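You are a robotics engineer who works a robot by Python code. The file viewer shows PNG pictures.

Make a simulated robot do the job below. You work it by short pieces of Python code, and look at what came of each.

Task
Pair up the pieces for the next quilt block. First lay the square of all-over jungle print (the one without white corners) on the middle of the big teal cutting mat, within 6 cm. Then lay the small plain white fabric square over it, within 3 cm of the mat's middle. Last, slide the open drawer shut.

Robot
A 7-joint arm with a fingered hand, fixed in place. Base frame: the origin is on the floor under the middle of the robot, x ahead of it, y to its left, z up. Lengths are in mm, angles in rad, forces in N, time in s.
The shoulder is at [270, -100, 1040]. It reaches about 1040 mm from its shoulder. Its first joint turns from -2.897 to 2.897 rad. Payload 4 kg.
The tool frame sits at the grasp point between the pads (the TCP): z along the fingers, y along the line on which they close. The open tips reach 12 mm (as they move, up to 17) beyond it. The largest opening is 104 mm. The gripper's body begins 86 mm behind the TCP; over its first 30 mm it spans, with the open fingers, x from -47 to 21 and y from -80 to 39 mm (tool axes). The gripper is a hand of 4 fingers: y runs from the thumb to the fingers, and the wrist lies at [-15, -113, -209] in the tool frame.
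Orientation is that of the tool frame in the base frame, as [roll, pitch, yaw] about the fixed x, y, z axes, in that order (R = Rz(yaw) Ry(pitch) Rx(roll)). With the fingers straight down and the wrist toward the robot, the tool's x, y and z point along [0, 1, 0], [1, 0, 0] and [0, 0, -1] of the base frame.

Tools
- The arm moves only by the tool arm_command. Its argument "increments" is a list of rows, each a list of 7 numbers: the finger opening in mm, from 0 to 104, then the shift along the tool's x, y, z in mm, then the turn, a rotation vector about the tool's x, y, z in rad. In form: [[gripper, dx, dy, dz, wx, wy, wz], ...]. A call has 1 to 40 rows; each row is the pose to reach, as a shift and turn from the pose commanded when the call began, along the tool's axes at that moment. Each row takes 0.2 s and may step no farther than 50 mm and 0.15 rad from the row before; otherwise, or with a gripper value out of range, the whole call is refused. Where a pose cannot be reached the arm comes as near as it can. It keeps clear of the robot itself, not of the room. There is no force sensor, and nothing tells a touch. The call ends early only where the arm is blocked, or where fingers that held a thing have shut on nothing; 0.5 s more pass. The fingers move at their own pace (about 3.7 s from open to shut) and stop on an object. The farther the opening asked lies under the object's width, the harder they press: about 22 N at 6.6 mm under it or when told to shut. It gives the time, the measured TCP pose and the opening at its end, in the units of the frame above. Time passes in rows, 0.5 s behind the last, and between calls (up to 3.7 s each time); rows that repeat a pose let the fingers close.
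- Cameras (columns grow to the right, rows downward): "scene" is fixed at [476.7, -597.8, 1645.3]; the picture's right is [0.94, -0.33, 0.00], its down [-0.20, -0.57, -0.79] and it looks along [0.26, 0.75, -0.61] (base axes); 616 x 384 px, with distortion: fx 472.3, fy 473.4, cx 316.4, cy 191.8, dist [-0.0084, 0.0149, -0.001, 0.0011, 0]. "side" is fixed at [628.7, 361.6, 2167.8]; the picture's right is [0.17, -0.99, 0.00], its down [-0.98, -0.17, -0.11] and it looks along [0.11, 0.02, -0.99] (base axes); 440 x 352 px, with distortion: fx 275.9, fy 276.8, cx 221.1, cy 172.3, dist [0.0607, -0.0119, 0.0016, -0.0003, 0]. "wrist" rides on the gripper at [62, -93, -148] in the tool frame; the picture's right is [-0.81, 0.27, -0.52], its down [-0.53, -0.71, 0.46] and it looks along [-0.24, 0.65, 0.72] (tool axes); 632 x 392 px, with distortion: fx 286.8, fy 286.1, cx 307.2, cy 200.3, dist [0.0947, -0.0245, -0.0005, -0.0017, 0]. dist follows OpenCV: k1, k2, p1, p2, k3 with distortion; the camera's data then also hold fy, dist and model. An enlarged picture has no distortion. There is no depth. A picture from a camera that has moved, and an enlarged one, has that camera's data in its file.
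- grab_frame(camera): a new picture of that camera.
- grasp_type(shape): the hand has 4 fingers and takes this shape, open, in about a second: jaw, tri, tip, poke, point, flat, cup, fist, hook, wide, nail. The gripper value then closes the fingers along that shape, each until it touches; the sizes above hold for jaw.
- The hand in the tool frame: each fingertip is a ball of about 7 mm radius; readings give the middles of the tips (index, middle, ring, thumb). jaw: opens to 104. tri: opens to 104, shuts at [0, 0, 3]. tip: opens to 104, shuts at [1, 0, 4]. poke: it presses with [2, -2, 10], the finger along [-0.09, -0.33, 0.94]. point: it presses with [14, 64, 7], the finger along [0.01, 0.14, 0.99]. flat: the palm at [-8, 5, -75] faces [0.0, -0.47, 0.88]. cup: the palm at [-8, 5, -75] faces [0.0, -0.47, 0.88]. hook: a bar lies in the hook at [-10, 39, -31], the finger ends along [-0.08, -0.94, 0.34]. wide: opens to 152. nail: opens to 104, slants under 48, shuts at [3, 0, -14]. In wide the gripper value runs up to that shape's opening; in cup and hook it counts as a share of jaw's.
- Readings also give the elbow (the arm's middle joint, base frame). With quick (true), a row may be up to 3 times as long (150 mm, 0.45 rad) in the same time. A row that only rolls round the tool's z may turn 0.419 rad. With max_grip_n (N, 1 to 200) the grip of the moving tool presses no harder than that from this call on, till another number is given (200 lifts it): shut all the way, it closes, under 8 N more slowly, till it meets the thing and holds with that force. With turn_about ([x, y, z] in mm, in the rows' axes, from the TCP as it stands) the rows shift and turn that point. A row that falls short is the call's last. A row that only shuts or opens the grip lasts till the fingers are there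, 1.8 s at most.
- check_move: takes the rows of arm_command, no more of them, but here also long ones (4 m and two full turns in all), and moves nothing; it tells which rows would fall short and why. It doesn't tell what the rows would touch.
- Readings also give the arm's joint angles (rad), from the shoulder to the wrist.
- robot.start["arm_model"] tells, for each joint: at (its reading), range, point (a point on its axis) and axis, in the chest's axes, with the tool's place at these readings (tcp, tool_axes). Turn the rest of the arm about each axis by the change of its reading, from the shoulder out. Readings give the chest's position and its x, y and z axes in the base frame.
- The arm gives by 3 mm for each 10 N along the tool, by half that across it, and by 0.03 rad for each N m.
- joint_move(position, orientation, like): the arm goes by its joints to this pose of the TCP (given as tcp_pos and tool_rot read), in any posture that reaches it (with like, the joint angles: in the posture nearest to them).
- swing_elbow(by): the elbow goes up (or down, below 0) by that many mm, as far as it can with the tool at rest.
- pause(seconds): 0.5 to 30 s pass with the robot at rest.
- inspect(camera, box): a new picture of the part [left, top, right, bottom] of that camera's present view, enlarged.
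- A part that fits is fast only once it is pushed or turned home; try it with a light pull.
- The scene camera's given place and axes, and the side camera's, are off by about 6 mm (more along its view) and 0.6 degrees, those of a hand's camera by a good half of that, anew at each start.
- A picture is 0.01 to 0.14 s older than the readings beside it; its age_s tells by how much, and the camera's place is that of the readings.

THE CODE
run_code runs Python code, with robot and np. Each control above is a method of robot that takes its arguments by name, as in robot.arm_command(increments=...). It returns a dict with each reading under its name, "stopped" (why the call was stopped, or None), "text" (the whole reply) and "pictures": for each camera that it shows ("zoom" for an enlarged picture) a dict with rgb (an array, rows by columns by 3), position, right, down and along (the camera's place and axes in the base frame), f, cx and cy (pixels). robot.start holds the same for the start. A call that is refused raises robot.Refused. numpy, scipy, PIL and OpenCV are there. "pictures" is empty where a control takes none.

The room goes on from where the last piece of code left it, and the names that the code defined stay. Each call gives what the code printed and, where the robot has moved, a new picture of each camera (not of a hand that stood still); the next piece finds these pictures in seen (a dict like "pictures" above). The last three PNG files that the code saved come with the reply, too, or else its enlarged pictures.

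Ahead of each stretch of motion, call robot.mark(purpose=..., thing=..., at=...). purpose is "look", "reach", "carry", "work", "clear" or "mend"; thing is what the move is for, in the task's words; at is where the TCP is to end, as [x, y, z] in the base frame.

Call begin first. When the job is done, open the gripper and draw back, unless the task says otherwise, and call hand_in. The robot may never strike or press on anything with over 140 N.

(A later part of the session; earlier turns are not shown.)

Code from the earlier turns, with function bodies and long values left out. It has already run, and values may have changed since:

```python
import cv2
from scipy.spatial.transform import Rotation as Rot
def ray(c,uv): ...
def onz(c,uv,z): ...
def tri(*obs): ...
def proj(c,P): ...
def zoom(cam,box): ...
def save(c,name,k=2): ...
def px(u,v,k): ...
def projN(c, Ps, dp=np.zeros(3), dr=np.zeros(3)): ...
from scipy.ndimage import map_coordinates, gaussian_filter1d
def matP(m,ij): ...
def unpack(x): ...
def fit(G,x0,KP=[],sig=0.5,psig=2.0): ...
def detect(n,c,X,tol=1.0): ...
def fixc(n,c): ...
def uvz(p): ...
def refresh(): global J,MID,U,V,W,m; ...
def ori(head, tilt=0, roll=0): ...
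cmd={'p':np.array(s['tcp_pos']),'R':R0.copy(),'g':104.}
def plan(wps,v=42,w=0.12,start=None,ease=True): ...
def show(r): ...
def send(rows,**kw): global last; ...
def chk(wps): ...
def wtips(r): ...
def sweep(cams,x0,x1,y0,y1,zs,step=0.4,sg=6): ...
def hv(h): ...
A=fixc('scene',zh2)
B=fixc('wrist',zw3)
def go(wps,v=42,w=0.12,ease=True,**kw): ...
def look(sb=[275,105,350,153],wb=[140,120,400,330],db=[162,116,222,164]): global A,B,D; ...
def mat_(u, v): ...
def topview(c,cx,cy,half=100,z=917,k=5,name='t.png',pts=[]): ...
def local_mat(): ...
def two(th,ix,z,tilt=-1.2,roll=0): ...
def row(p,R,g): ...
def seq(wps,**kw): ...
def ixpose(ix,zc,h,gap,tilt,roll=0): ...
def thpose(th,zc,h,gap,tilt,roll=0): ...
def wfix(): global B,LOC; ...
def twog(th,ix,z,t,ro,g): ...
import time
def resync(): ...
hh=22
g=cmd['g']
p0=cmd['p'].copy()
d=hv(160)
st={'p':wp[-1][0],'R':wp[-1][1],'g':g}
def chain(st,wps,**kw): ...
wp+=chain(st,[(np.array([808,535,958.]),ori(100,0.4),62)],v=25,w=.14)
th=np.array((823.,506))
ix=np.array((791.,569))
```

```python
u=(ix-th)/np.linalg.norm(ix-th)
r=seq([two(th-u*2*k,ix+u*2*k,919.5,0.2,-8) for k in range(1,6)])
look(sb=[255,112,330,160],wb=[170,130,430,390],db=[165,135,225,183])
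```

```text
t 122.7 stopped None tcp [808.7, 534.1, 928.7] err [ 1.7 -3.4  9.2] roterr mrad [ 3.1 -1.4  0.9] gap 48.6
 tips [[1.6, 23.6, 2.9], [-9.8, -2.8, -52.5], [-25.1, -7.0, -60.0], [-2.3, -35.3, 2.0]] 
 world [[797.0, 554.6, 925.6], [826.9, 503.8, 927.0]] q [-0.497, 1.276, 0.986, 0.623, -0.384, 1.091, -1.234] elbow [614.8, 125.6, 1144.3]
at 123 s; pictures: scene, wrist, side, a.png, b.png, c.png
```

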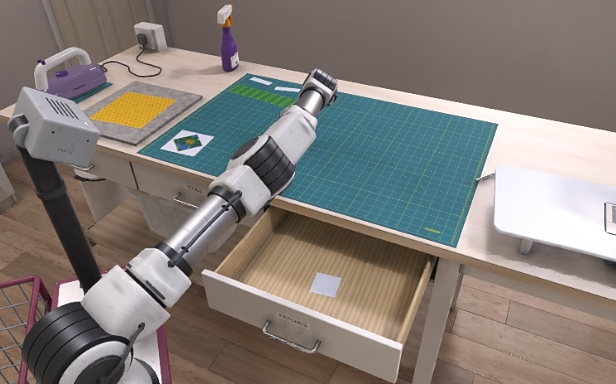

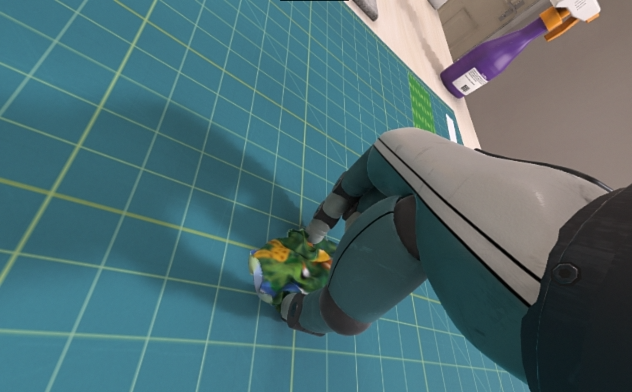

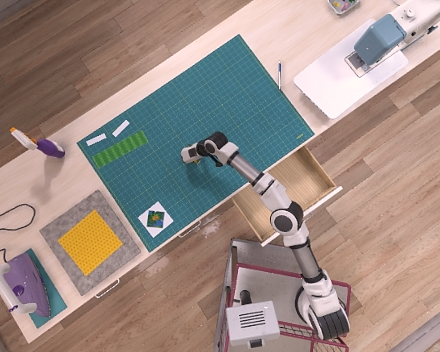

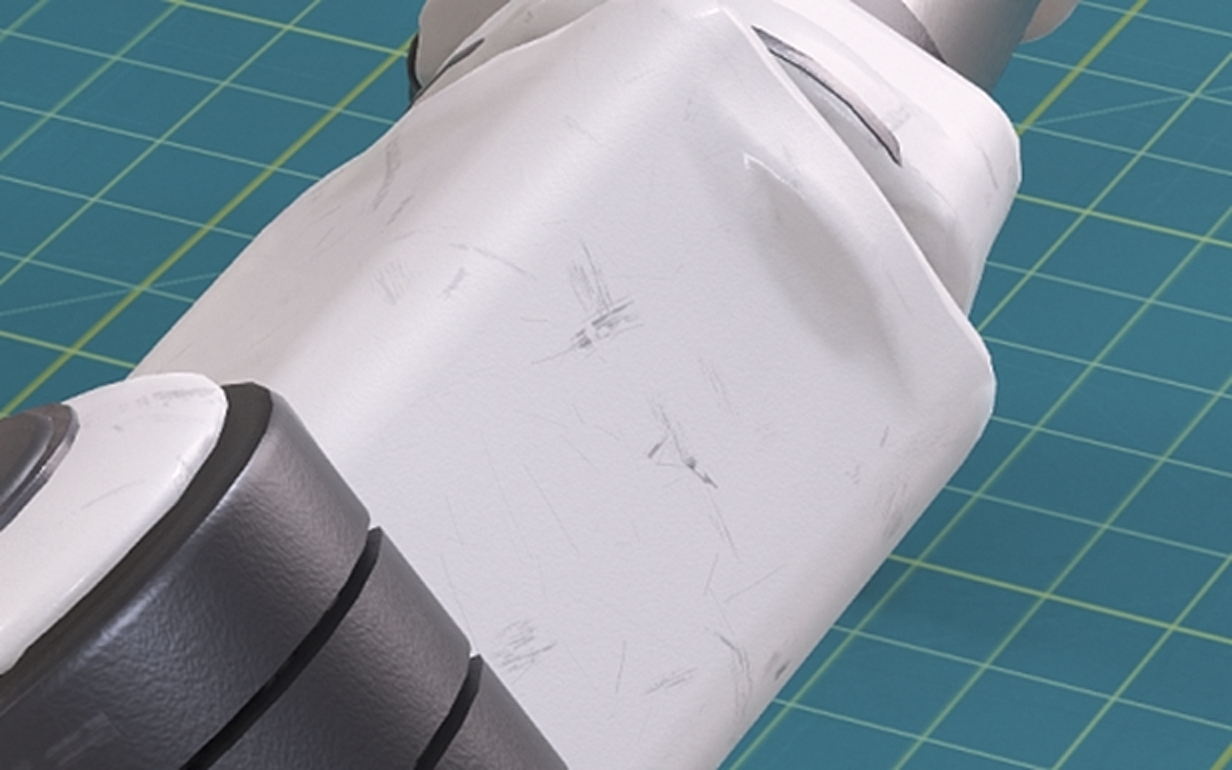

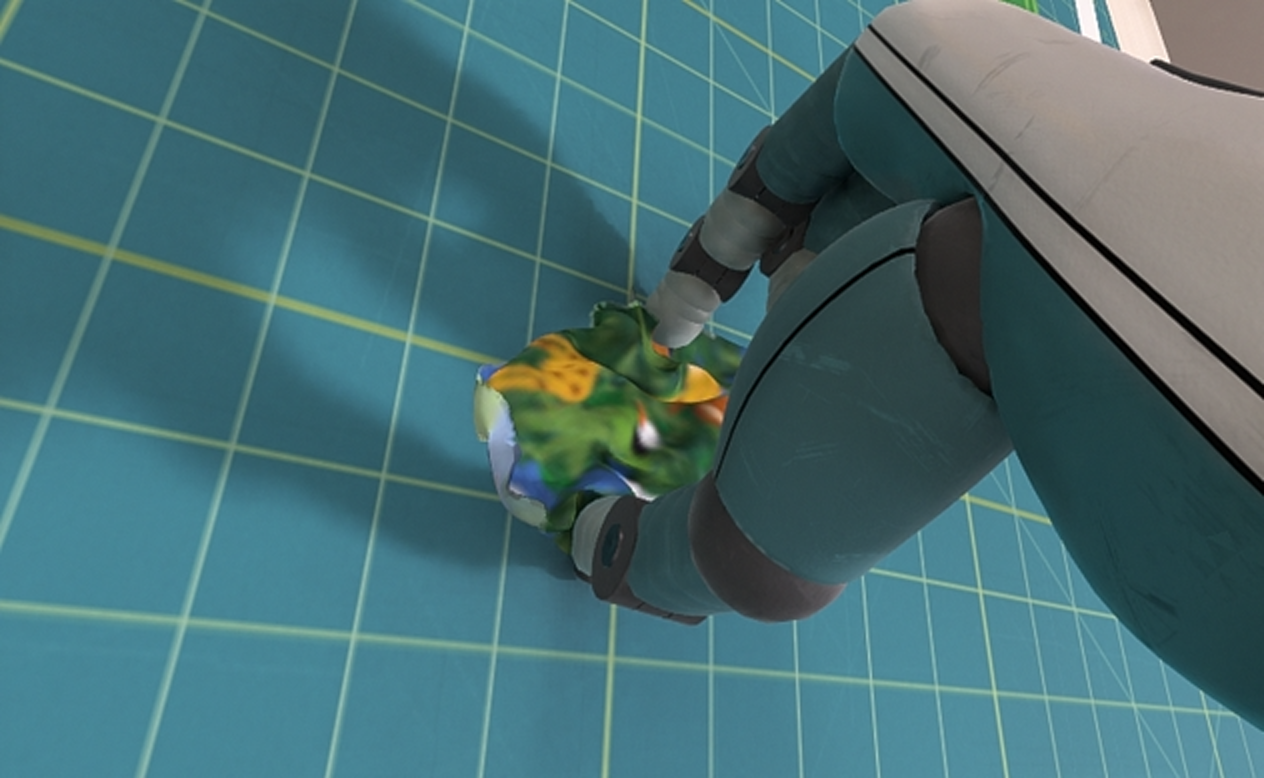

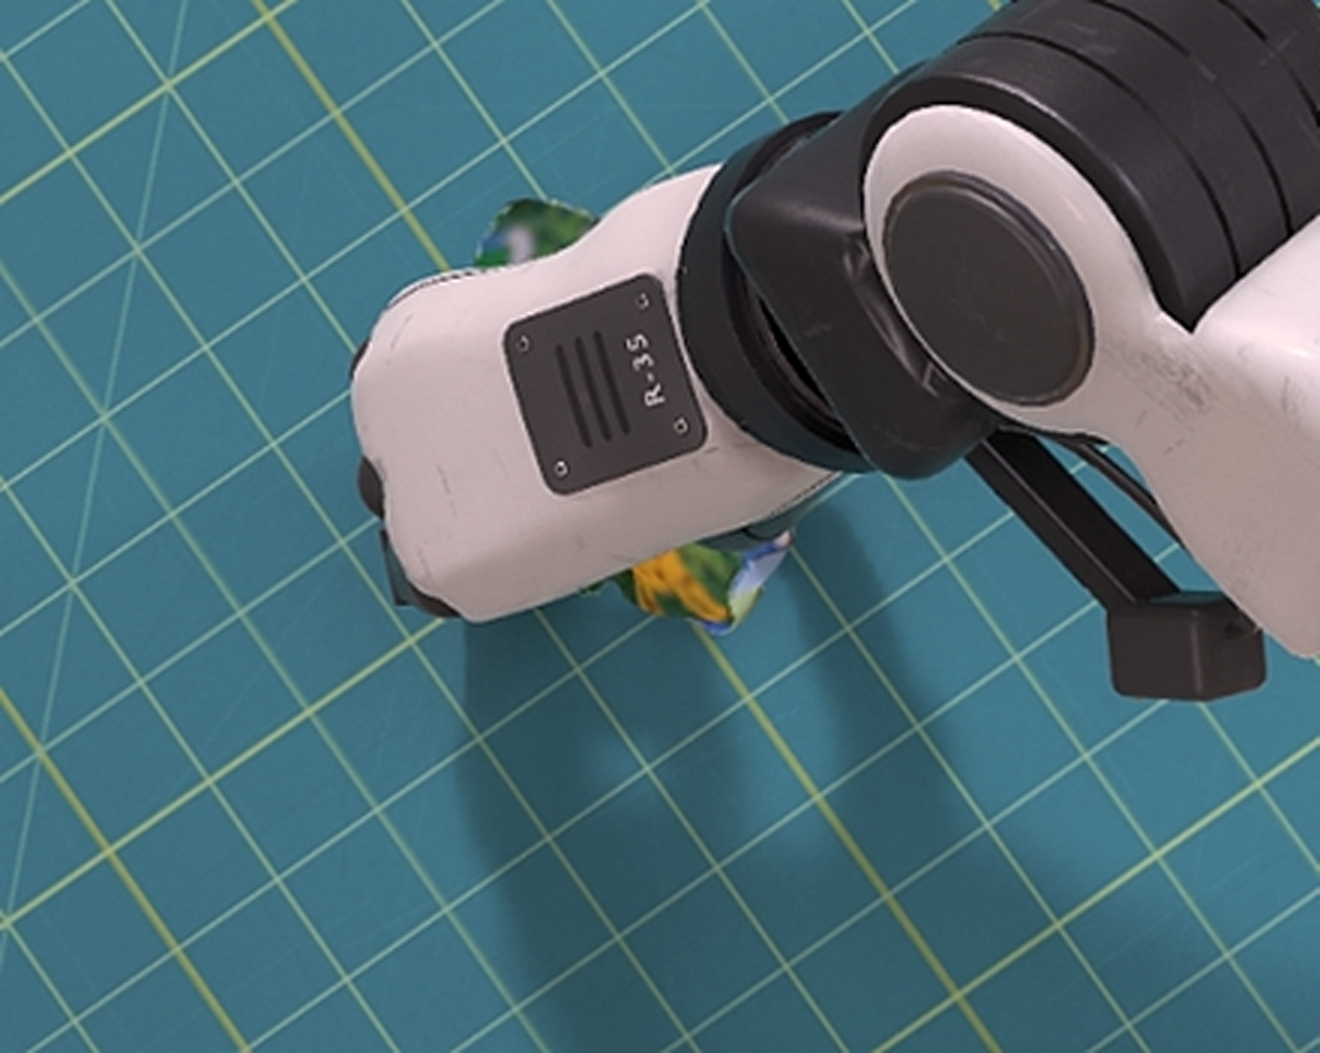

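```python
a=two(th,ix,923.5,0.2,-8)
r=seq([(a[0],a[1],104),(a[0],a[1],104)])
look(sb=[255,112,330,160],wb=[170,130,430,390],db=[165,135,225,183])
```

```text
t 124.0 stopped None tcp [805.7, 538.9, 923.2] err [-1.3  1.4 -0.3] roterr mrad [1.1 0.6 0.9] gap 98.1
 tips [[0.5, 65.4, 0.4], [-9.6, -3.7, -47.5], [-25.4, -7.0, -55.7], [-1.5, -60.0, 1.7]] 
 world [[775.7, 597.0, 922.9], [834.4, 486.2, 921.6]] q [-0.503, 1.285, 0.986, 0.614, -0.382, 1.093, -1.239] elbow [616.1, 128.9, 1138.1]
at 124 s; pictures: scene, wrist, side, a.png, b.png, c.png
```

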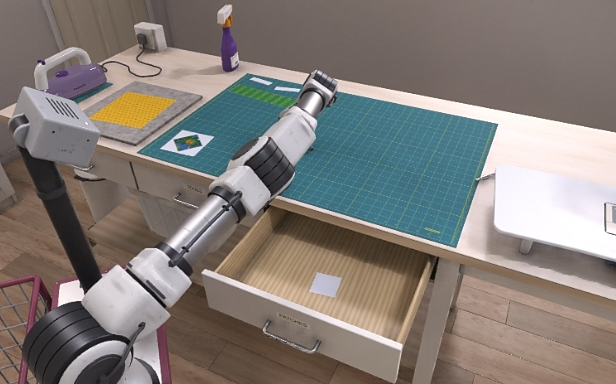

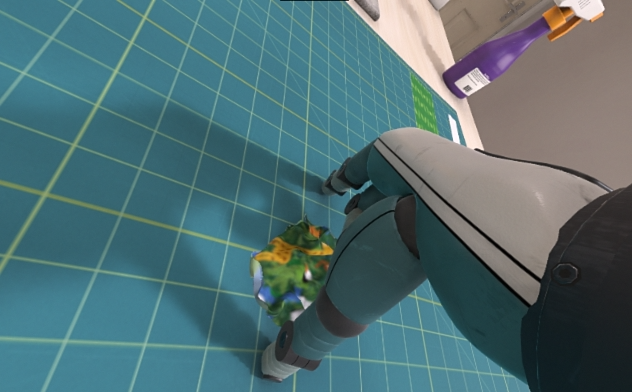

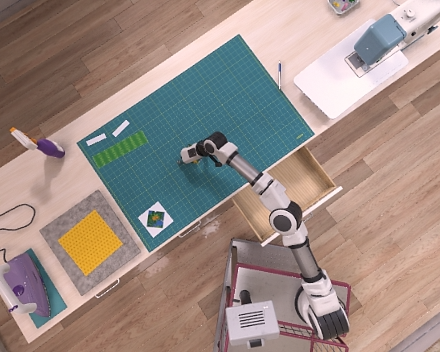

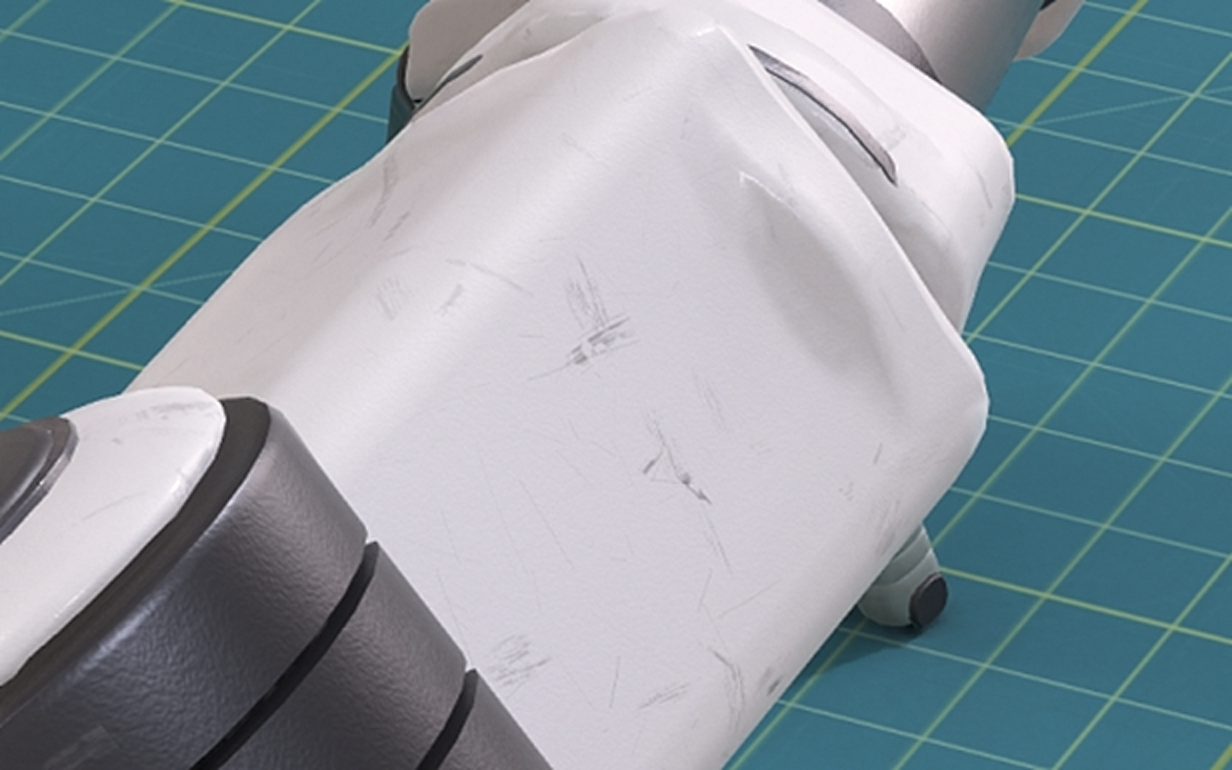

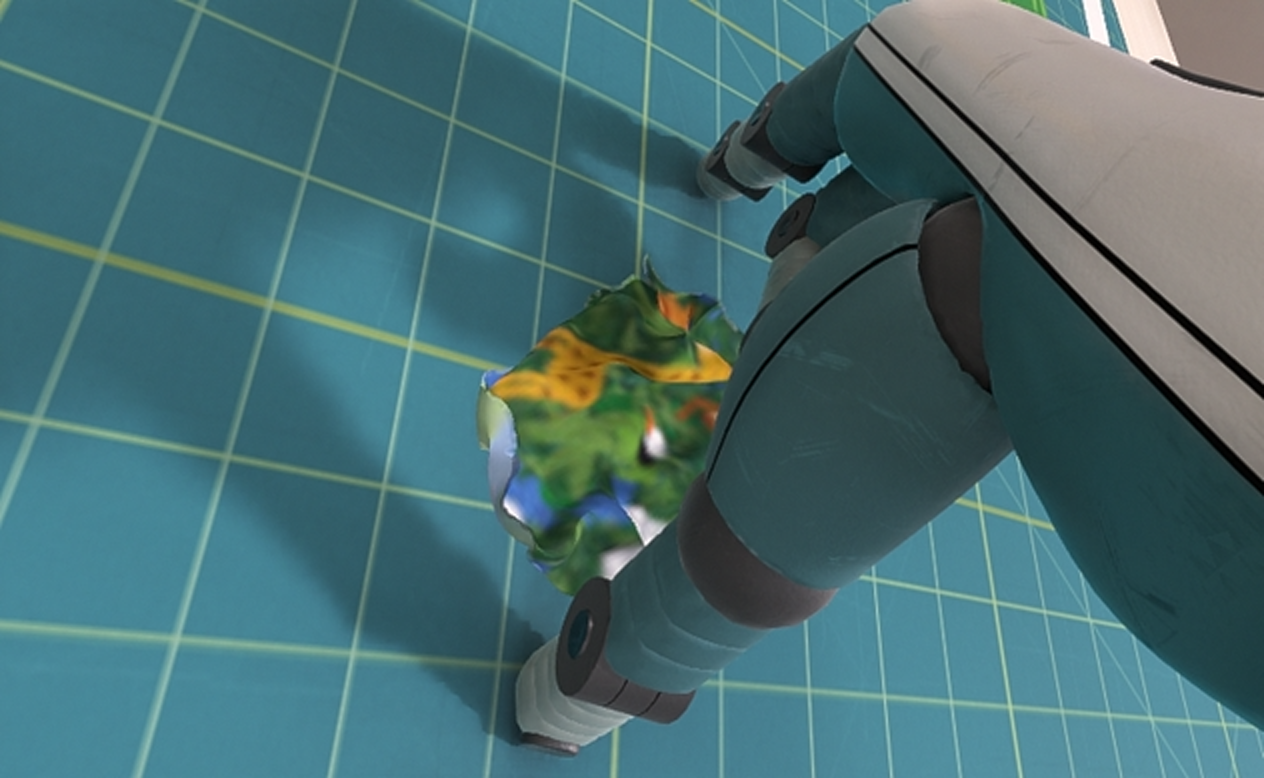

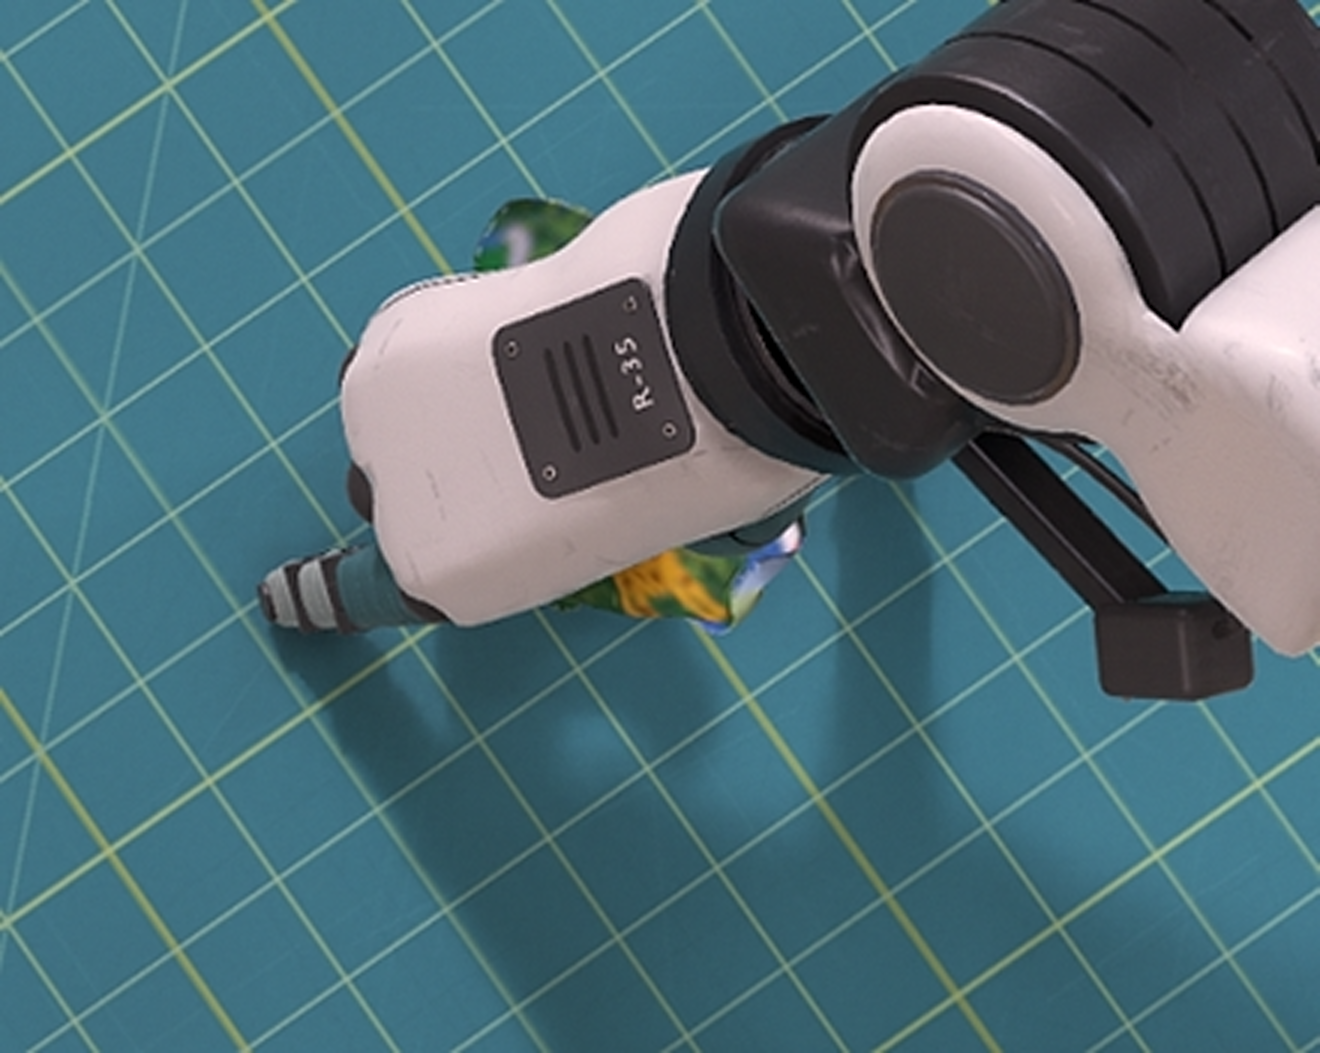

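```python
class Cloth:
    def __init__(s,B,n=7,L=.112,c=0.0,mu=.8,damp=2.,seed=0,dt=5e-4):
        s.n=n;s.B=B;s.mu=mu;s.damp=damp;s.dt=dt;h=L/(n-1);s.h=h
        ij=np.array([(i,j) for i in range(n) for j in range(n)]);s.rest=np.c_[ij*h-L/2,np.zeros(n*n)]
        I=lambda i,j:i*n+j
        cols=[[(I(i,j),I(i+1,j)) for i in range(p,n-1,2) for j in range(n)] for p in (0,1)]+[[(I(i,j),I(i,j+1)) for i in range(n) for j in range(p,n-1,2)] for p in (0,1)]+[[(I(i,j),I(i+1,j+1)) for i in range(p,n-1,2) for j in range(n-1)] for p in (0,1)]
        s.cols=[(np.array(e)[:,0],np.array(e)[:,1],np.float32(h*(2**.5 if k>3 else 1))) for k,e in enumerate(cols)]
        s.tris=np.array([t for i in range(n-1) for j in range(n-1) for t in ((I(i,j),I(i+1,j),I(i+1,j+1)),(I(i,j),I(i+1,j+1),I(i,j+1)))])
        Q=np.zeros((n*n,n*n))
        def add(v,w):
            k=np.zeros(n*n);k[list(v)]=[1,1,-1,-1];Q[:]+=w*np.outer(k,k)
        for i in range(n-1):
            for j in range(n-1):
                add((I(i,j),I(i+1,j+1),I(i+1,j),I(i,j+1)),2)
                if i>0:add((I(i,j),I(i,j+1),I(i-1,j),I(i+1,j+1)),1)
                if j>0:add((I(i,j),I(i+1,j),I(i,j-1),I(i+1,j+1)),1)
        s.Q=(Q*9.81/h**4).astype(np.float32);s.c3=(np.ones(B)*np.asarray(c)**3).astype(np.float32)
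        s.rng=np.random.default_rng(seed)
        s.x=np.repeat((s.rest@Rot.from_euler('z',-45,degrees=True).as_matrix().T)[:,:,None],B,2).astype(np.float32);s.v=np.zeros_like(s.x)
    def run(s,T,grip=None):
        dt=s.dt;N=int(T/dt);x=s.x;v=s.v
        for k in range(N):
            v-=dt*s.c3*(s.Q@x.reshape(len(x),-1)).reshape(x.shape);v[:,2]-=9.81*dt;v*=(1-s.damp*dt)
            p=x+v*dt
            if grip: idx,tg=grip((k+1)/N)
            for a,b,l in (s.cols if k%2 else s.cols[::-1]):
                if grip:p[idx]=tg
                d=p[a]-p[b];d*=(.5-.5*l/np.sqrt((d*d).sum(1)+1e-12))[:,None];p[a]-=d;p[b]+=d
            if grip:p[idx]=tg
            pen=np.maximum(-p[:,2],0);p[:,2]+=pen;t=p[:,:2]-x[:,:2];tn=np.sqrt((t*t).sum(1))+1e-12
            p[:,:2]-=t*np.minimum(1,s.mu*pen/tn)[:,None]
            v=(p-x)/dt;x=p
        s.x=x;s.v=v
    def area(s):
        o=[]
        for b in range(s.B):
            q=s.x[:,:2,b];q=((q-q.mean(0))*1000+100).astype(np.int32);im=np.zeros((200,200),np.uint8)
            for t in s.tris:cv2.fillConvexPoly(im,q[t],1)
            o.append(im.sum()/113**2)
        return np.array(o)
cs=np.repeat([0,.006,.009,.012,.015,.018],4);C=Cloth(len(cs),c=cs);n=7
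jit=C.rng.normal(0,.004,(3,len(cs))).astype(np.float32);jit[2]=0
def mv(C,idx,p1,T,jit=0):
    p0=C.x[idx].copy();p1=np.array(p1,np.float32).reshape(3,-1)+jit
    C.run(T,lambda f:(idx,p0+(p1-p0)*(f*f*(3-2*f))))
def wid(C): return np.linalg.norm(C.x[n-1]-C.x[n*(n-1)],axis=0).reshape(6,4).mean(1)*1000
t0=time.time();gi=n+1
mv(C,gi,(-.053,.015,.088),1.4,jit);mv(C,gi,C.x[gi],1.);print('lift',wid(C))
mv(C,gi,(-.07,.3,.135),2.2,jit);print('hang',wid(C));mv(C,gi,C.x[gi],2.);print('hang',wid(C))
mv(C,gi,(-.13,.3,.06),1.6,jit);print('half',wid(C))
mv(C,gi,(-.17,.3,.015),1.,jit);C.run(.5);print('down',wid(C),(C.area()*100).reshape(6,4).mean(1),time.time()-t0)
```

```text
lift [50.4 33.4 58.  61.7 59.  52.6]
hang [70.  42.3 46.5 57.6 51.3 58.7]
hang [67.7 49.9 43.7 33.2 45.8 48. ]
half [44.3 60.6 55.8 47.4 51.3 34. ]
down [44.4 59.5 53.2 71.5 53.4 50.9] [13.2 14.1 13.4 17.8 14.8 12.6] 2.797877311706543
at 124 s; pictures: none, as the robot has not moved
```

```python
for a,b,l in C.cols: print((np.linalg.norm(C.x[a]-C.x[b],axis=1)/l).mean().round(3),end=' ')
print(C.x[:,:,-1].min(0)*1000,C.x[:,:,-1].max(0)*1000,abs(C.v).max())
C=Cloth(len(cs),c=cs);print(C.area()[:2]*100);C.run(1.);print(C.area()[:2]*100,abs(C.v).max())
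mv(C,gi,(-.053,.0,.03),.7);print(C.area()*100,abs(C.v).max())
```

```text
1.275 1.237 1.218 1.217 1.058 0.999 [-239.   711.8    7.2] [-172.6  762.2   70.8] 53.06166
[99.2 99.2]
[99.2 99.2] 0.0
[ 9.6  9.6  9.6  9.6 10.5 10.5 10.5 10.5 11.6 11.6 11.6 11.6 10.1 10.1
 10.1 10.1  9.4  9.4  9.4  9.4  8.8  8.8  8.8  8.8] 30.56614
at 124 s; pictures: none, as the robot has not moved
```

```python
def run(s,T,grip=None):
    dt=s.dt;N=int(T/dt);x=s.x;v=s.v
    for k in range(N):
        v-=dt*s.c3*(s.Q@x.reshape(len(x),-1)).reshape(x.shape);v[:,2]-=9.81*dt;v*=(1-s.damp*dt)
        p=x+v*dt
        if grip: idx,tg=grip((k+1)/N)
        for a,b,l in s.cols+s.cols[-2::-1]:
            if grip:p[idx]=tg
            d=p[a]-p[b];d*=(.5-.5*l/np.sqrt((d*d).sum(1)+1e-12))[:,None];p[a]-=d;p[b]+=d
        if grip:p[idx]=tg
        pen=np.maximum(-p[:,2],0);p[:,2]+=pen;t=p[:,:2]-x[:,:2];tn=np.sqrt((t*t).sum(1))+1e-12
        p[:,:2]-=t*np.minimum(1,s.mu*pen/tn)[:,None]
        v=(p-x)/dt;x=p
    s.x=x;s.v=v
Cloth.run=run
C=Cloth(len(cs),c=cs);t0=time.time()
mv(C,gi,(-.053,.015,.088),1.4,jit);mv(C,gi,C.x[gi],1.);print('lift',wid(C),abs(C.v).max())
mv(C,gi,(-.07,.3,.135),2.2,jit);print('hang',wid(C));mv(C,gi,C.x[gi],2.);print('hang',wid(C))
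mv(C,gi,(-.13,.3,.06),1.6,jit);print('half',wid(C))
mv(C,gi,(-.17,.3,.015),1.,jit);C.run(.5);print('down',wid(C),(C.area()*100).reshape(6,4).mean(1),time.time()-t0,abs(C.v).max())
k=3*n+5;p=C.x[k].copy();p[2]=0;mv(C,k,p,.4);p[1]-=.09;mv(C,k,p,2.);C.run(.3);print('drag',wid(C),(C.area()*100).reshape(6,4).mean(1),C.x[:,2].max(0).reshape(6,4).mean(1)*1000)
```

```text
lift [ 43.4  90.3 110.1 126.1 144.6 155.9] 0.13440847
hang [28.  22.5 68.3 19.1 34.8 39.2]
hang [29.5 25.1 43.9 26.4 23.  23.7]
half [19.8 25.2 31.3 30.4 40.7 36.1]
down [26.6 35.  18.6 36.2 47.4 37. ] [16.5 25.4 24.5 34.8 42.9 43.3] 4.201868534088135 0.1501441
drag [22.4 31.6 25.4 34.9 59.1 46.4] [20.7 28.3 21.9 44.4 44.4 58.8] [21.  15.9 23.  16.  22.   4.8]
at 124 s; pictures: none, as the robot has not moved
```

```python
def signed(C):
    q=C.x[:,:2];a=q[C.tris[:,1]]-q[C.tris[:,0]];b=q[C.tris[:,2]]-q[C.tris[:,0]]
    return (a[:,0]*b[:,1]-a[:,1]*b[:,0]).sum(0)/2/.112**2
rng=np.random.default_rng(1);Bn=96
cs2=np.tile([.010,.013,.016],Bn//3)
C0=Cloth(Bn,c=cs2,dt=8e-4);jit=rng.normal(0,.008,(3,Bn)).astype(np.float32);jit[2]=0
t0=time.time()
mv(C0,gi,(-.053,.015,.135),1.2,jit);mv(C0,gi,C0.x[gi],.8);mv(C0,gi,(-.15,.03,.015),1.5,jit);C0.run(.4)
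C0.x[:,:2]-=C0.x[:,:2].mean(0);X0=C0.x.copy();print(C0.area().reshape(-1,3).mean(0)*100,time.time()-t0)
HANG={}
for name,k,H in [('corner',5*n+1,.15),('edge',3*n+0,.14),('centre',3*n+3,.095),('off',3*n+1,.125)]:
    C0.x=X0.copy();C0.v*=0;p=C0.x[k].copy();p[2]=H;mv(C0,k,p,.9);mv(C0,k,p,.8);HANG[name]=(k,H,C0.x.copy())
    D_=np.repeat([0,.08,.2,.35],24);T_=np.tile(np.repeat([.45,1.2],12),4)
    p0=C0.x[k].copy();ang=rng.uniform(0,6.28,Bn)
    def gr(f):
        f=np.minimum(f*1.2/T_,1);f=f*f*(3-2*f);fz=np.minimum(f*np.maximum(1,D_/.15),1)
        return k,np.array([p0[0]+D_*f*np.cos(ang),p0[1]+D_*f*np.sin(ang),H+(.01-H)*fz],np.float32)
    C0.run(1.2,gr);C0.run(.4);a=C0.area()
    print(name,(a.reshape(8,12).mean(1)*100).round(),(a.reshape(8,12).max(1)*100).round(),(signed(C0).reshape(8,12).mean(1)*100).round(),round(time.time()-t0))
```

```text
[24.4 38.8 57.7] 1.5092663764953613
corner [32. 34. 40. 37. 63. 54. 57. 62.] [48. 49. 60. 58. 94. 83. 83. 83.] [  9.   1.  -4.  11.  -2.   4. -12.  22.] 3
edge [28. 24. 38. 31. 51. 46. 48. 47.] [62. 36. 79. 42. 57. 77. 65. 56.] [ 5. -0.  4.  1. -0.  5.  1.  0.] 4
centre [21. 26. 24. 22. 26. 27. 25. 25.] [27. 63. 38. 40. 32. 38. 41. 26.] [ 1. -2. -3. -2. -1.  1.  1.  1.] 5
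off [24. 30. 32. 34. 42. 39. 43. 49.] [35. 42. 52. 48. 50. 64. 58. 69.] [ 2. -4. -5.  5.  4.  4.  6. -7.] 7
at 124 s; pictures: none, as the robot has not moved
```

```python
Bn=360;cs3=np.tile([.010,.0125,.015],Bn//3);C1=Cloth(Bn,c=cs3,dt=8e-4);jit=rng.normal(0,.008,(3,Bn)).astype(np.float32);jit[2]=0
t0=time.time()
mv(C1,gi,(-.053,.015,.135),1.2,jit);mv(C1,gi,C1.x[gi],.8);mv(C1,gi,(-.15,.03,.015),1.5,jit);C1.run(.4)
p=C1.x[gi].copy();p[2]=.145;mv(C1,gi,p,.9);mv(C1,gi,p,.8);XH=C1.x.copy()
q=XH;nrm=np.cross(q[C1.tris[:,1]]-q[C1.tris[:,0]],q[C1.tris[:,2]]-q[C1.tris[:,0]],axis=1).sum(0)/2/.112**2
print('facing share',np.linalg.norm(nrm[:2],axis=0).mean()*100)
e1=-nrm[:2]/np.linalg.norm(nrm[:2],axis=0);e2=np.array([-e1[1],e1[0]])
def trial(name,path):
    C1.x=XH.copy();C1.v*=0;p0=XH[gi].copy();path=np.array([(0,0,0,145)]+path,float)
    ts=np.arange(0,path[-1,0]+.3,.005);tr=np.array([gaussian_filter1d(np.interp(ts-.1,path[:,0],path[:,i]),10,mode='nearest') for i in (1,2,3)])/1000
    def gr(f):
        a,b,z=[np.interp(f*ts[-1],ts,t) for t in tr];return gi,np.vstack([p0[:2]+a*e1+b*e2,np.full(Bn,z)]).astype(np.float32)
    C1.run(ts[-1],gr);C1.run(.4);a=C1.area()*100;sg=signed(C1)*100
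    print(name,'area',a.reshape(-1,3).mean(0),'signed',sg.reshape(-1,3).mean(0),'p(>65)',(sg>65).reshape(-1,3).mean(0)*100,round(time.time()-t0))
trial('slow200',[(1.0,130,0,12),(1.6,220,0,12)])
trial('norm300',[(.8,130,0,12),(1.5,300,0,12)])
trial('long slope',[(1.4,300,0,12)])
trial('quick',[(.3,130,0,12),(.6,320,0,12)])
trial('drop first',[(.5,30,0,40),(.8,90,0,12),(1.7,300,0,12)])
trial('zigzag',[(.8,130,0,12)]+[(1.+.2*i,150+20*i,22*(-1)**i,12) for i in range(8)])
trial('bob',[(.8,130,0,12)]+[(1.+.2*i,150+22*i,0,52 if i%2==0 else 12) for i in range(8)])
trial('push back',[(.8,130,0,12),(1.4,250,0,12),(1.7,220,0,12)])
```

```text
facing share 8.588793
slow200 area [33.6 39.  38. ] signed [-1.8  0.9  1. ] p(>65) [0. 0. 0.] 6
norm300 area [36.5 41.6 44.7] signed [-3.1 -2.2  1.8] p(>65) [0.  0.  0.8] 8
long slope area [33.3 40.6 52.4] signed [  0.8   0.1 -10.1] p(>65) [0.  0.  0.8] 10
quick area [37.2 41.2 47.5] signed [-0.8 -1.   0.1] p(>65) [0.  0.  0.8] 11
drop first area [35.6 41.  46.5] signed [-0.7 -0.   0.7] p(>65) [0.  0.  2.5] 13
zigzag area [36.6 42.8 44.4] signed [-1.7 -3.2  2.9] p(>65) [0. 0. 0.] 15
bob area [31.7 41.  44. ] signed [-0.7 -0.1  0.4] p(>65) [0. 0. 0.] 18
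push back area [33.7 38.7 41.4] signed [-1.8 -1.6 -0.6] p(>65) [0. 0. 0.] 20
at 124 s; pictures: none, as the robot has not moved
```

```python
hh=25;ix=np.array([852.,548.])
robot.mark(purpose='mend',thing='square of all-over jungle print',at=ixpose(ix,924,hh,54,0)[0].round(1).tolist())
r=go([(cmd['p']+[0,0,30],cmd['R'],104),ixpose(ix,955,hh,54,0.1)],v=25,w=.14)
look(sb=[255,112,330,160],wb=[170,130,430,390],db=[165,135,225,183])
wfix();topview(B,820,530,half=80,k=6,name='t.png',z=920)
```

```text
t 129.2 stopped None tcp [821.7, 533.7, 958.9] err [ 0.2 -0.1  0.5] roterr mrad [-4.8  2.  -0.9] gap 52.8
 tips [[-0.1, 33.8, 3.7], [-9.7, -4.4, -47.4], [-24.2, -6.8, -55.0], [-0.1, -34.7, 3.7]] 
 world [[852.4, 547.9, 955.4], [790.3, 518.9, 955.0]] q [-0.894, 0.922, 0.017, 1.009, -0.478, 0.665, 0.759] elbow [496.4, 183.3, 1262.0]
mat as the wrist sees it, offset [0.4 1.1 0.6]
at 129 s; pictures: scene, wrist, side, b.png, c.png, t.png
```

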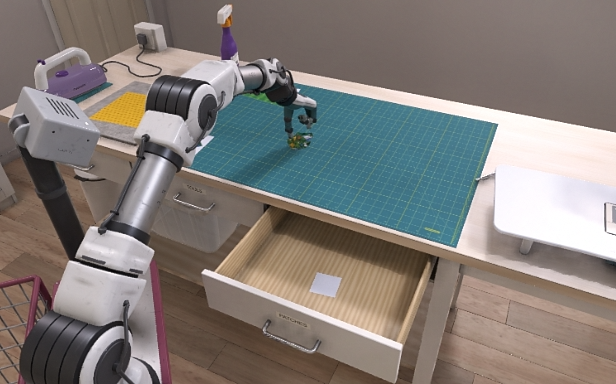

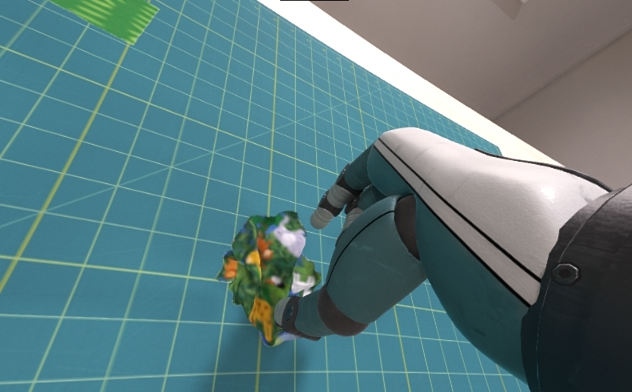

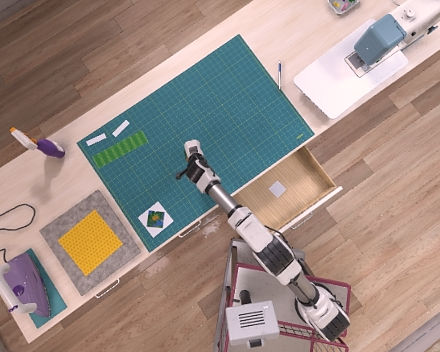

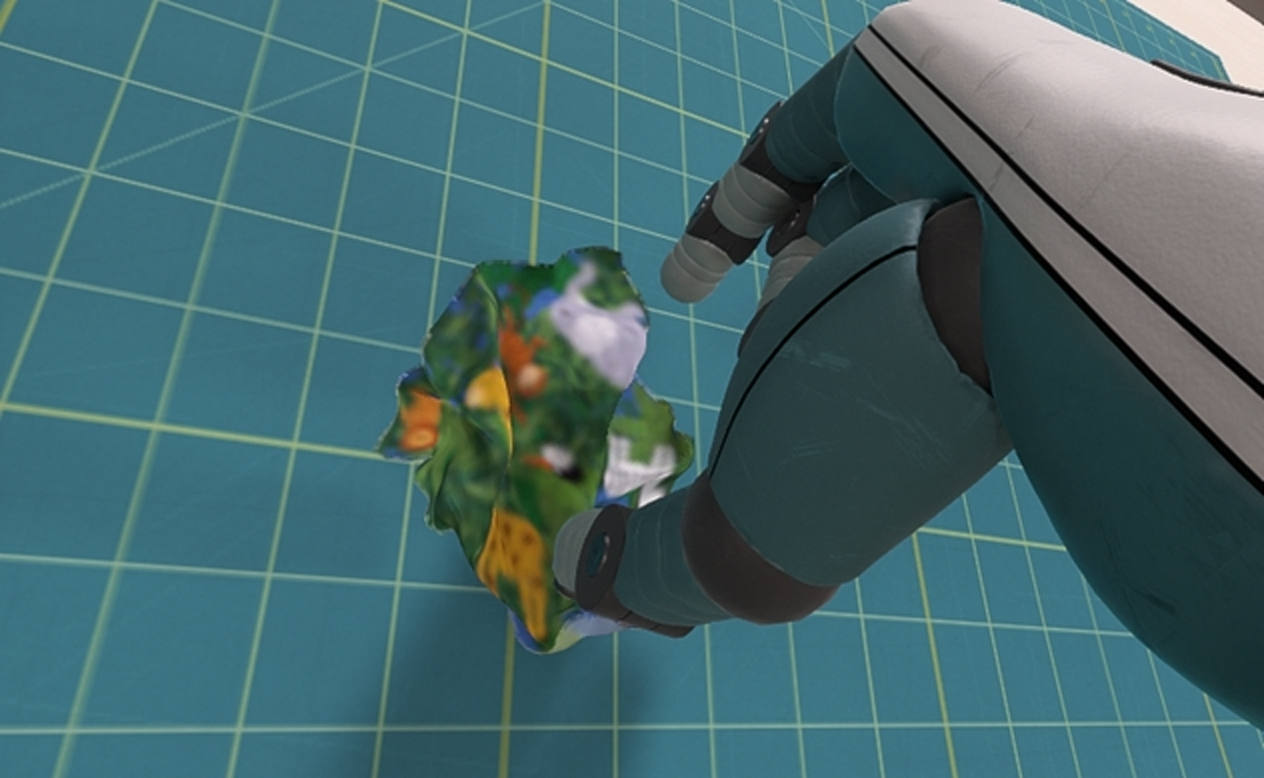

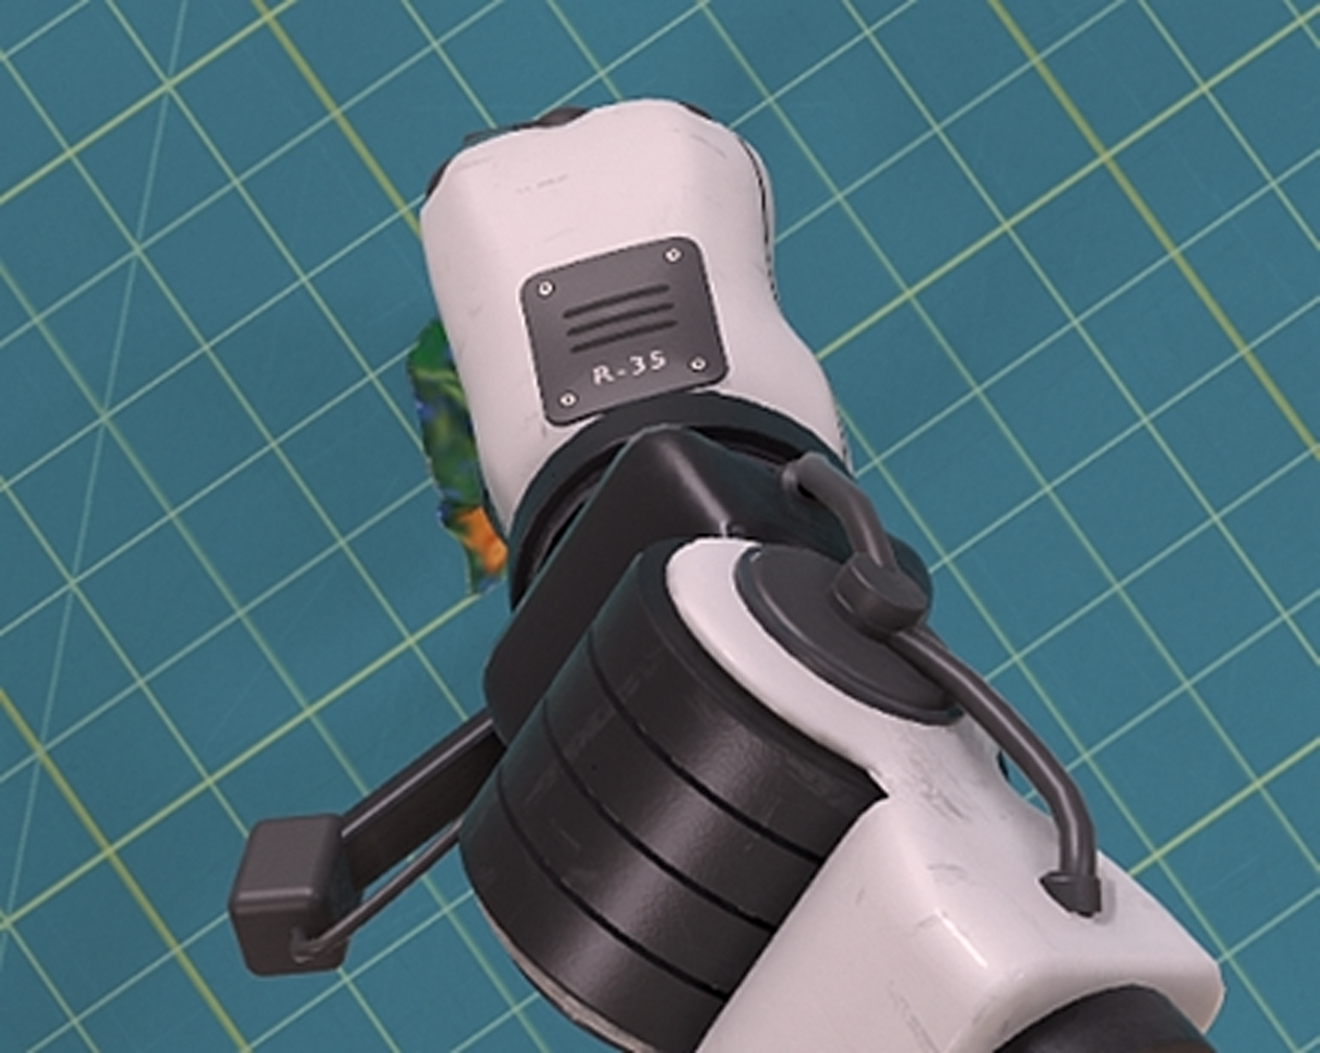

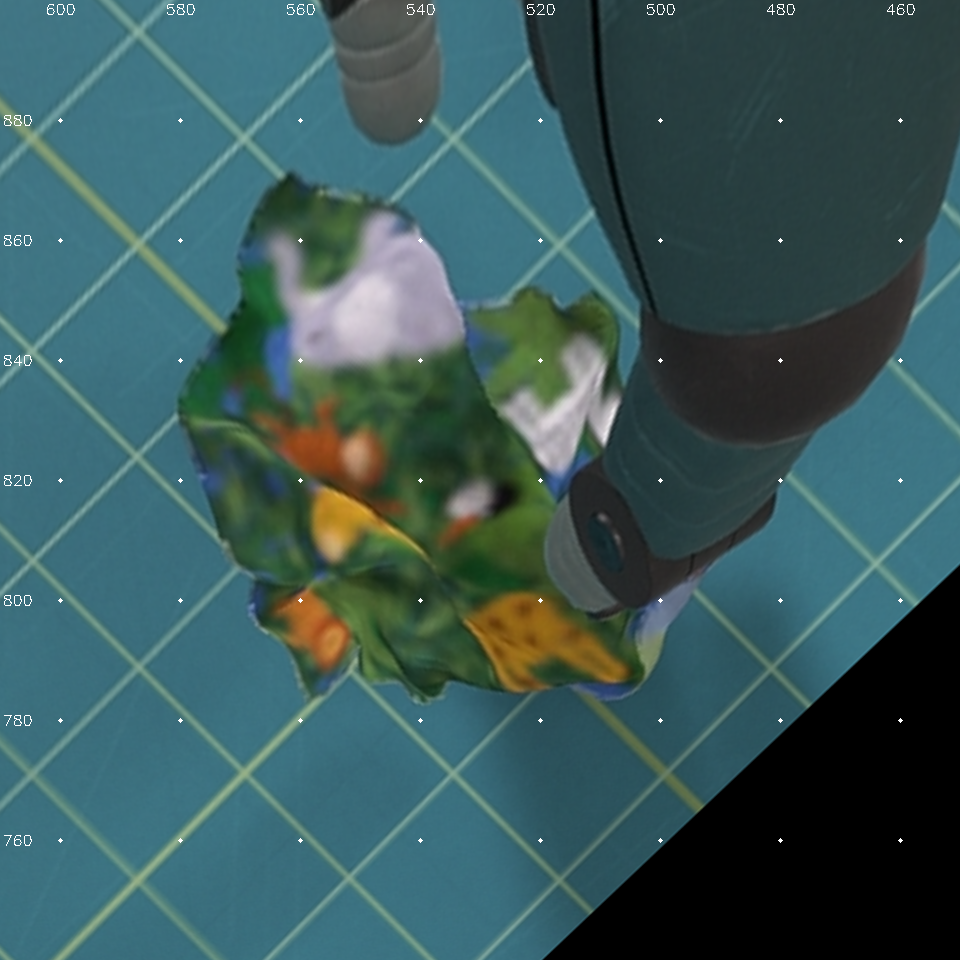

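```python
print(cmd['p'], cmd['g'])
print(last['text'] if 'text' in last else last)
look([280,108,355,156],[170,130,430,390],[168,117,228,165])
```

```text
[821.5 533.8 958.4] 54.0
time_s: 129.2
tcp_pos: [821.7, 533.7, 958.9]
tool_rot: [3.135, -0.002, 2.008]
finger_gap: 52.8
shape: tip
fingertips: [[-0.1, 33.8, 3.7], [-9.7, -4.4, -47.4], [-24.2, -6.8, -55.0], [-0.1, -34.7, 3.7]]
joint angles: [-0.894, 0.922, 0.017, 1.009, -0.478, 0.665, 0.759]
elbow: [496.4, 183.3, 1262.0]
joints allow a turn about the tool's z of: [0.698, -1.222]
chest position: [271.9, 0.8, 1038.6]
chest axes: [[1.0, 0.0, -0.0018], [0.0, 1.0, -0.0007], [0.0018, 0.0007, 1.0]]
at 129 s; pictures: a.png, b.png, c.png
```

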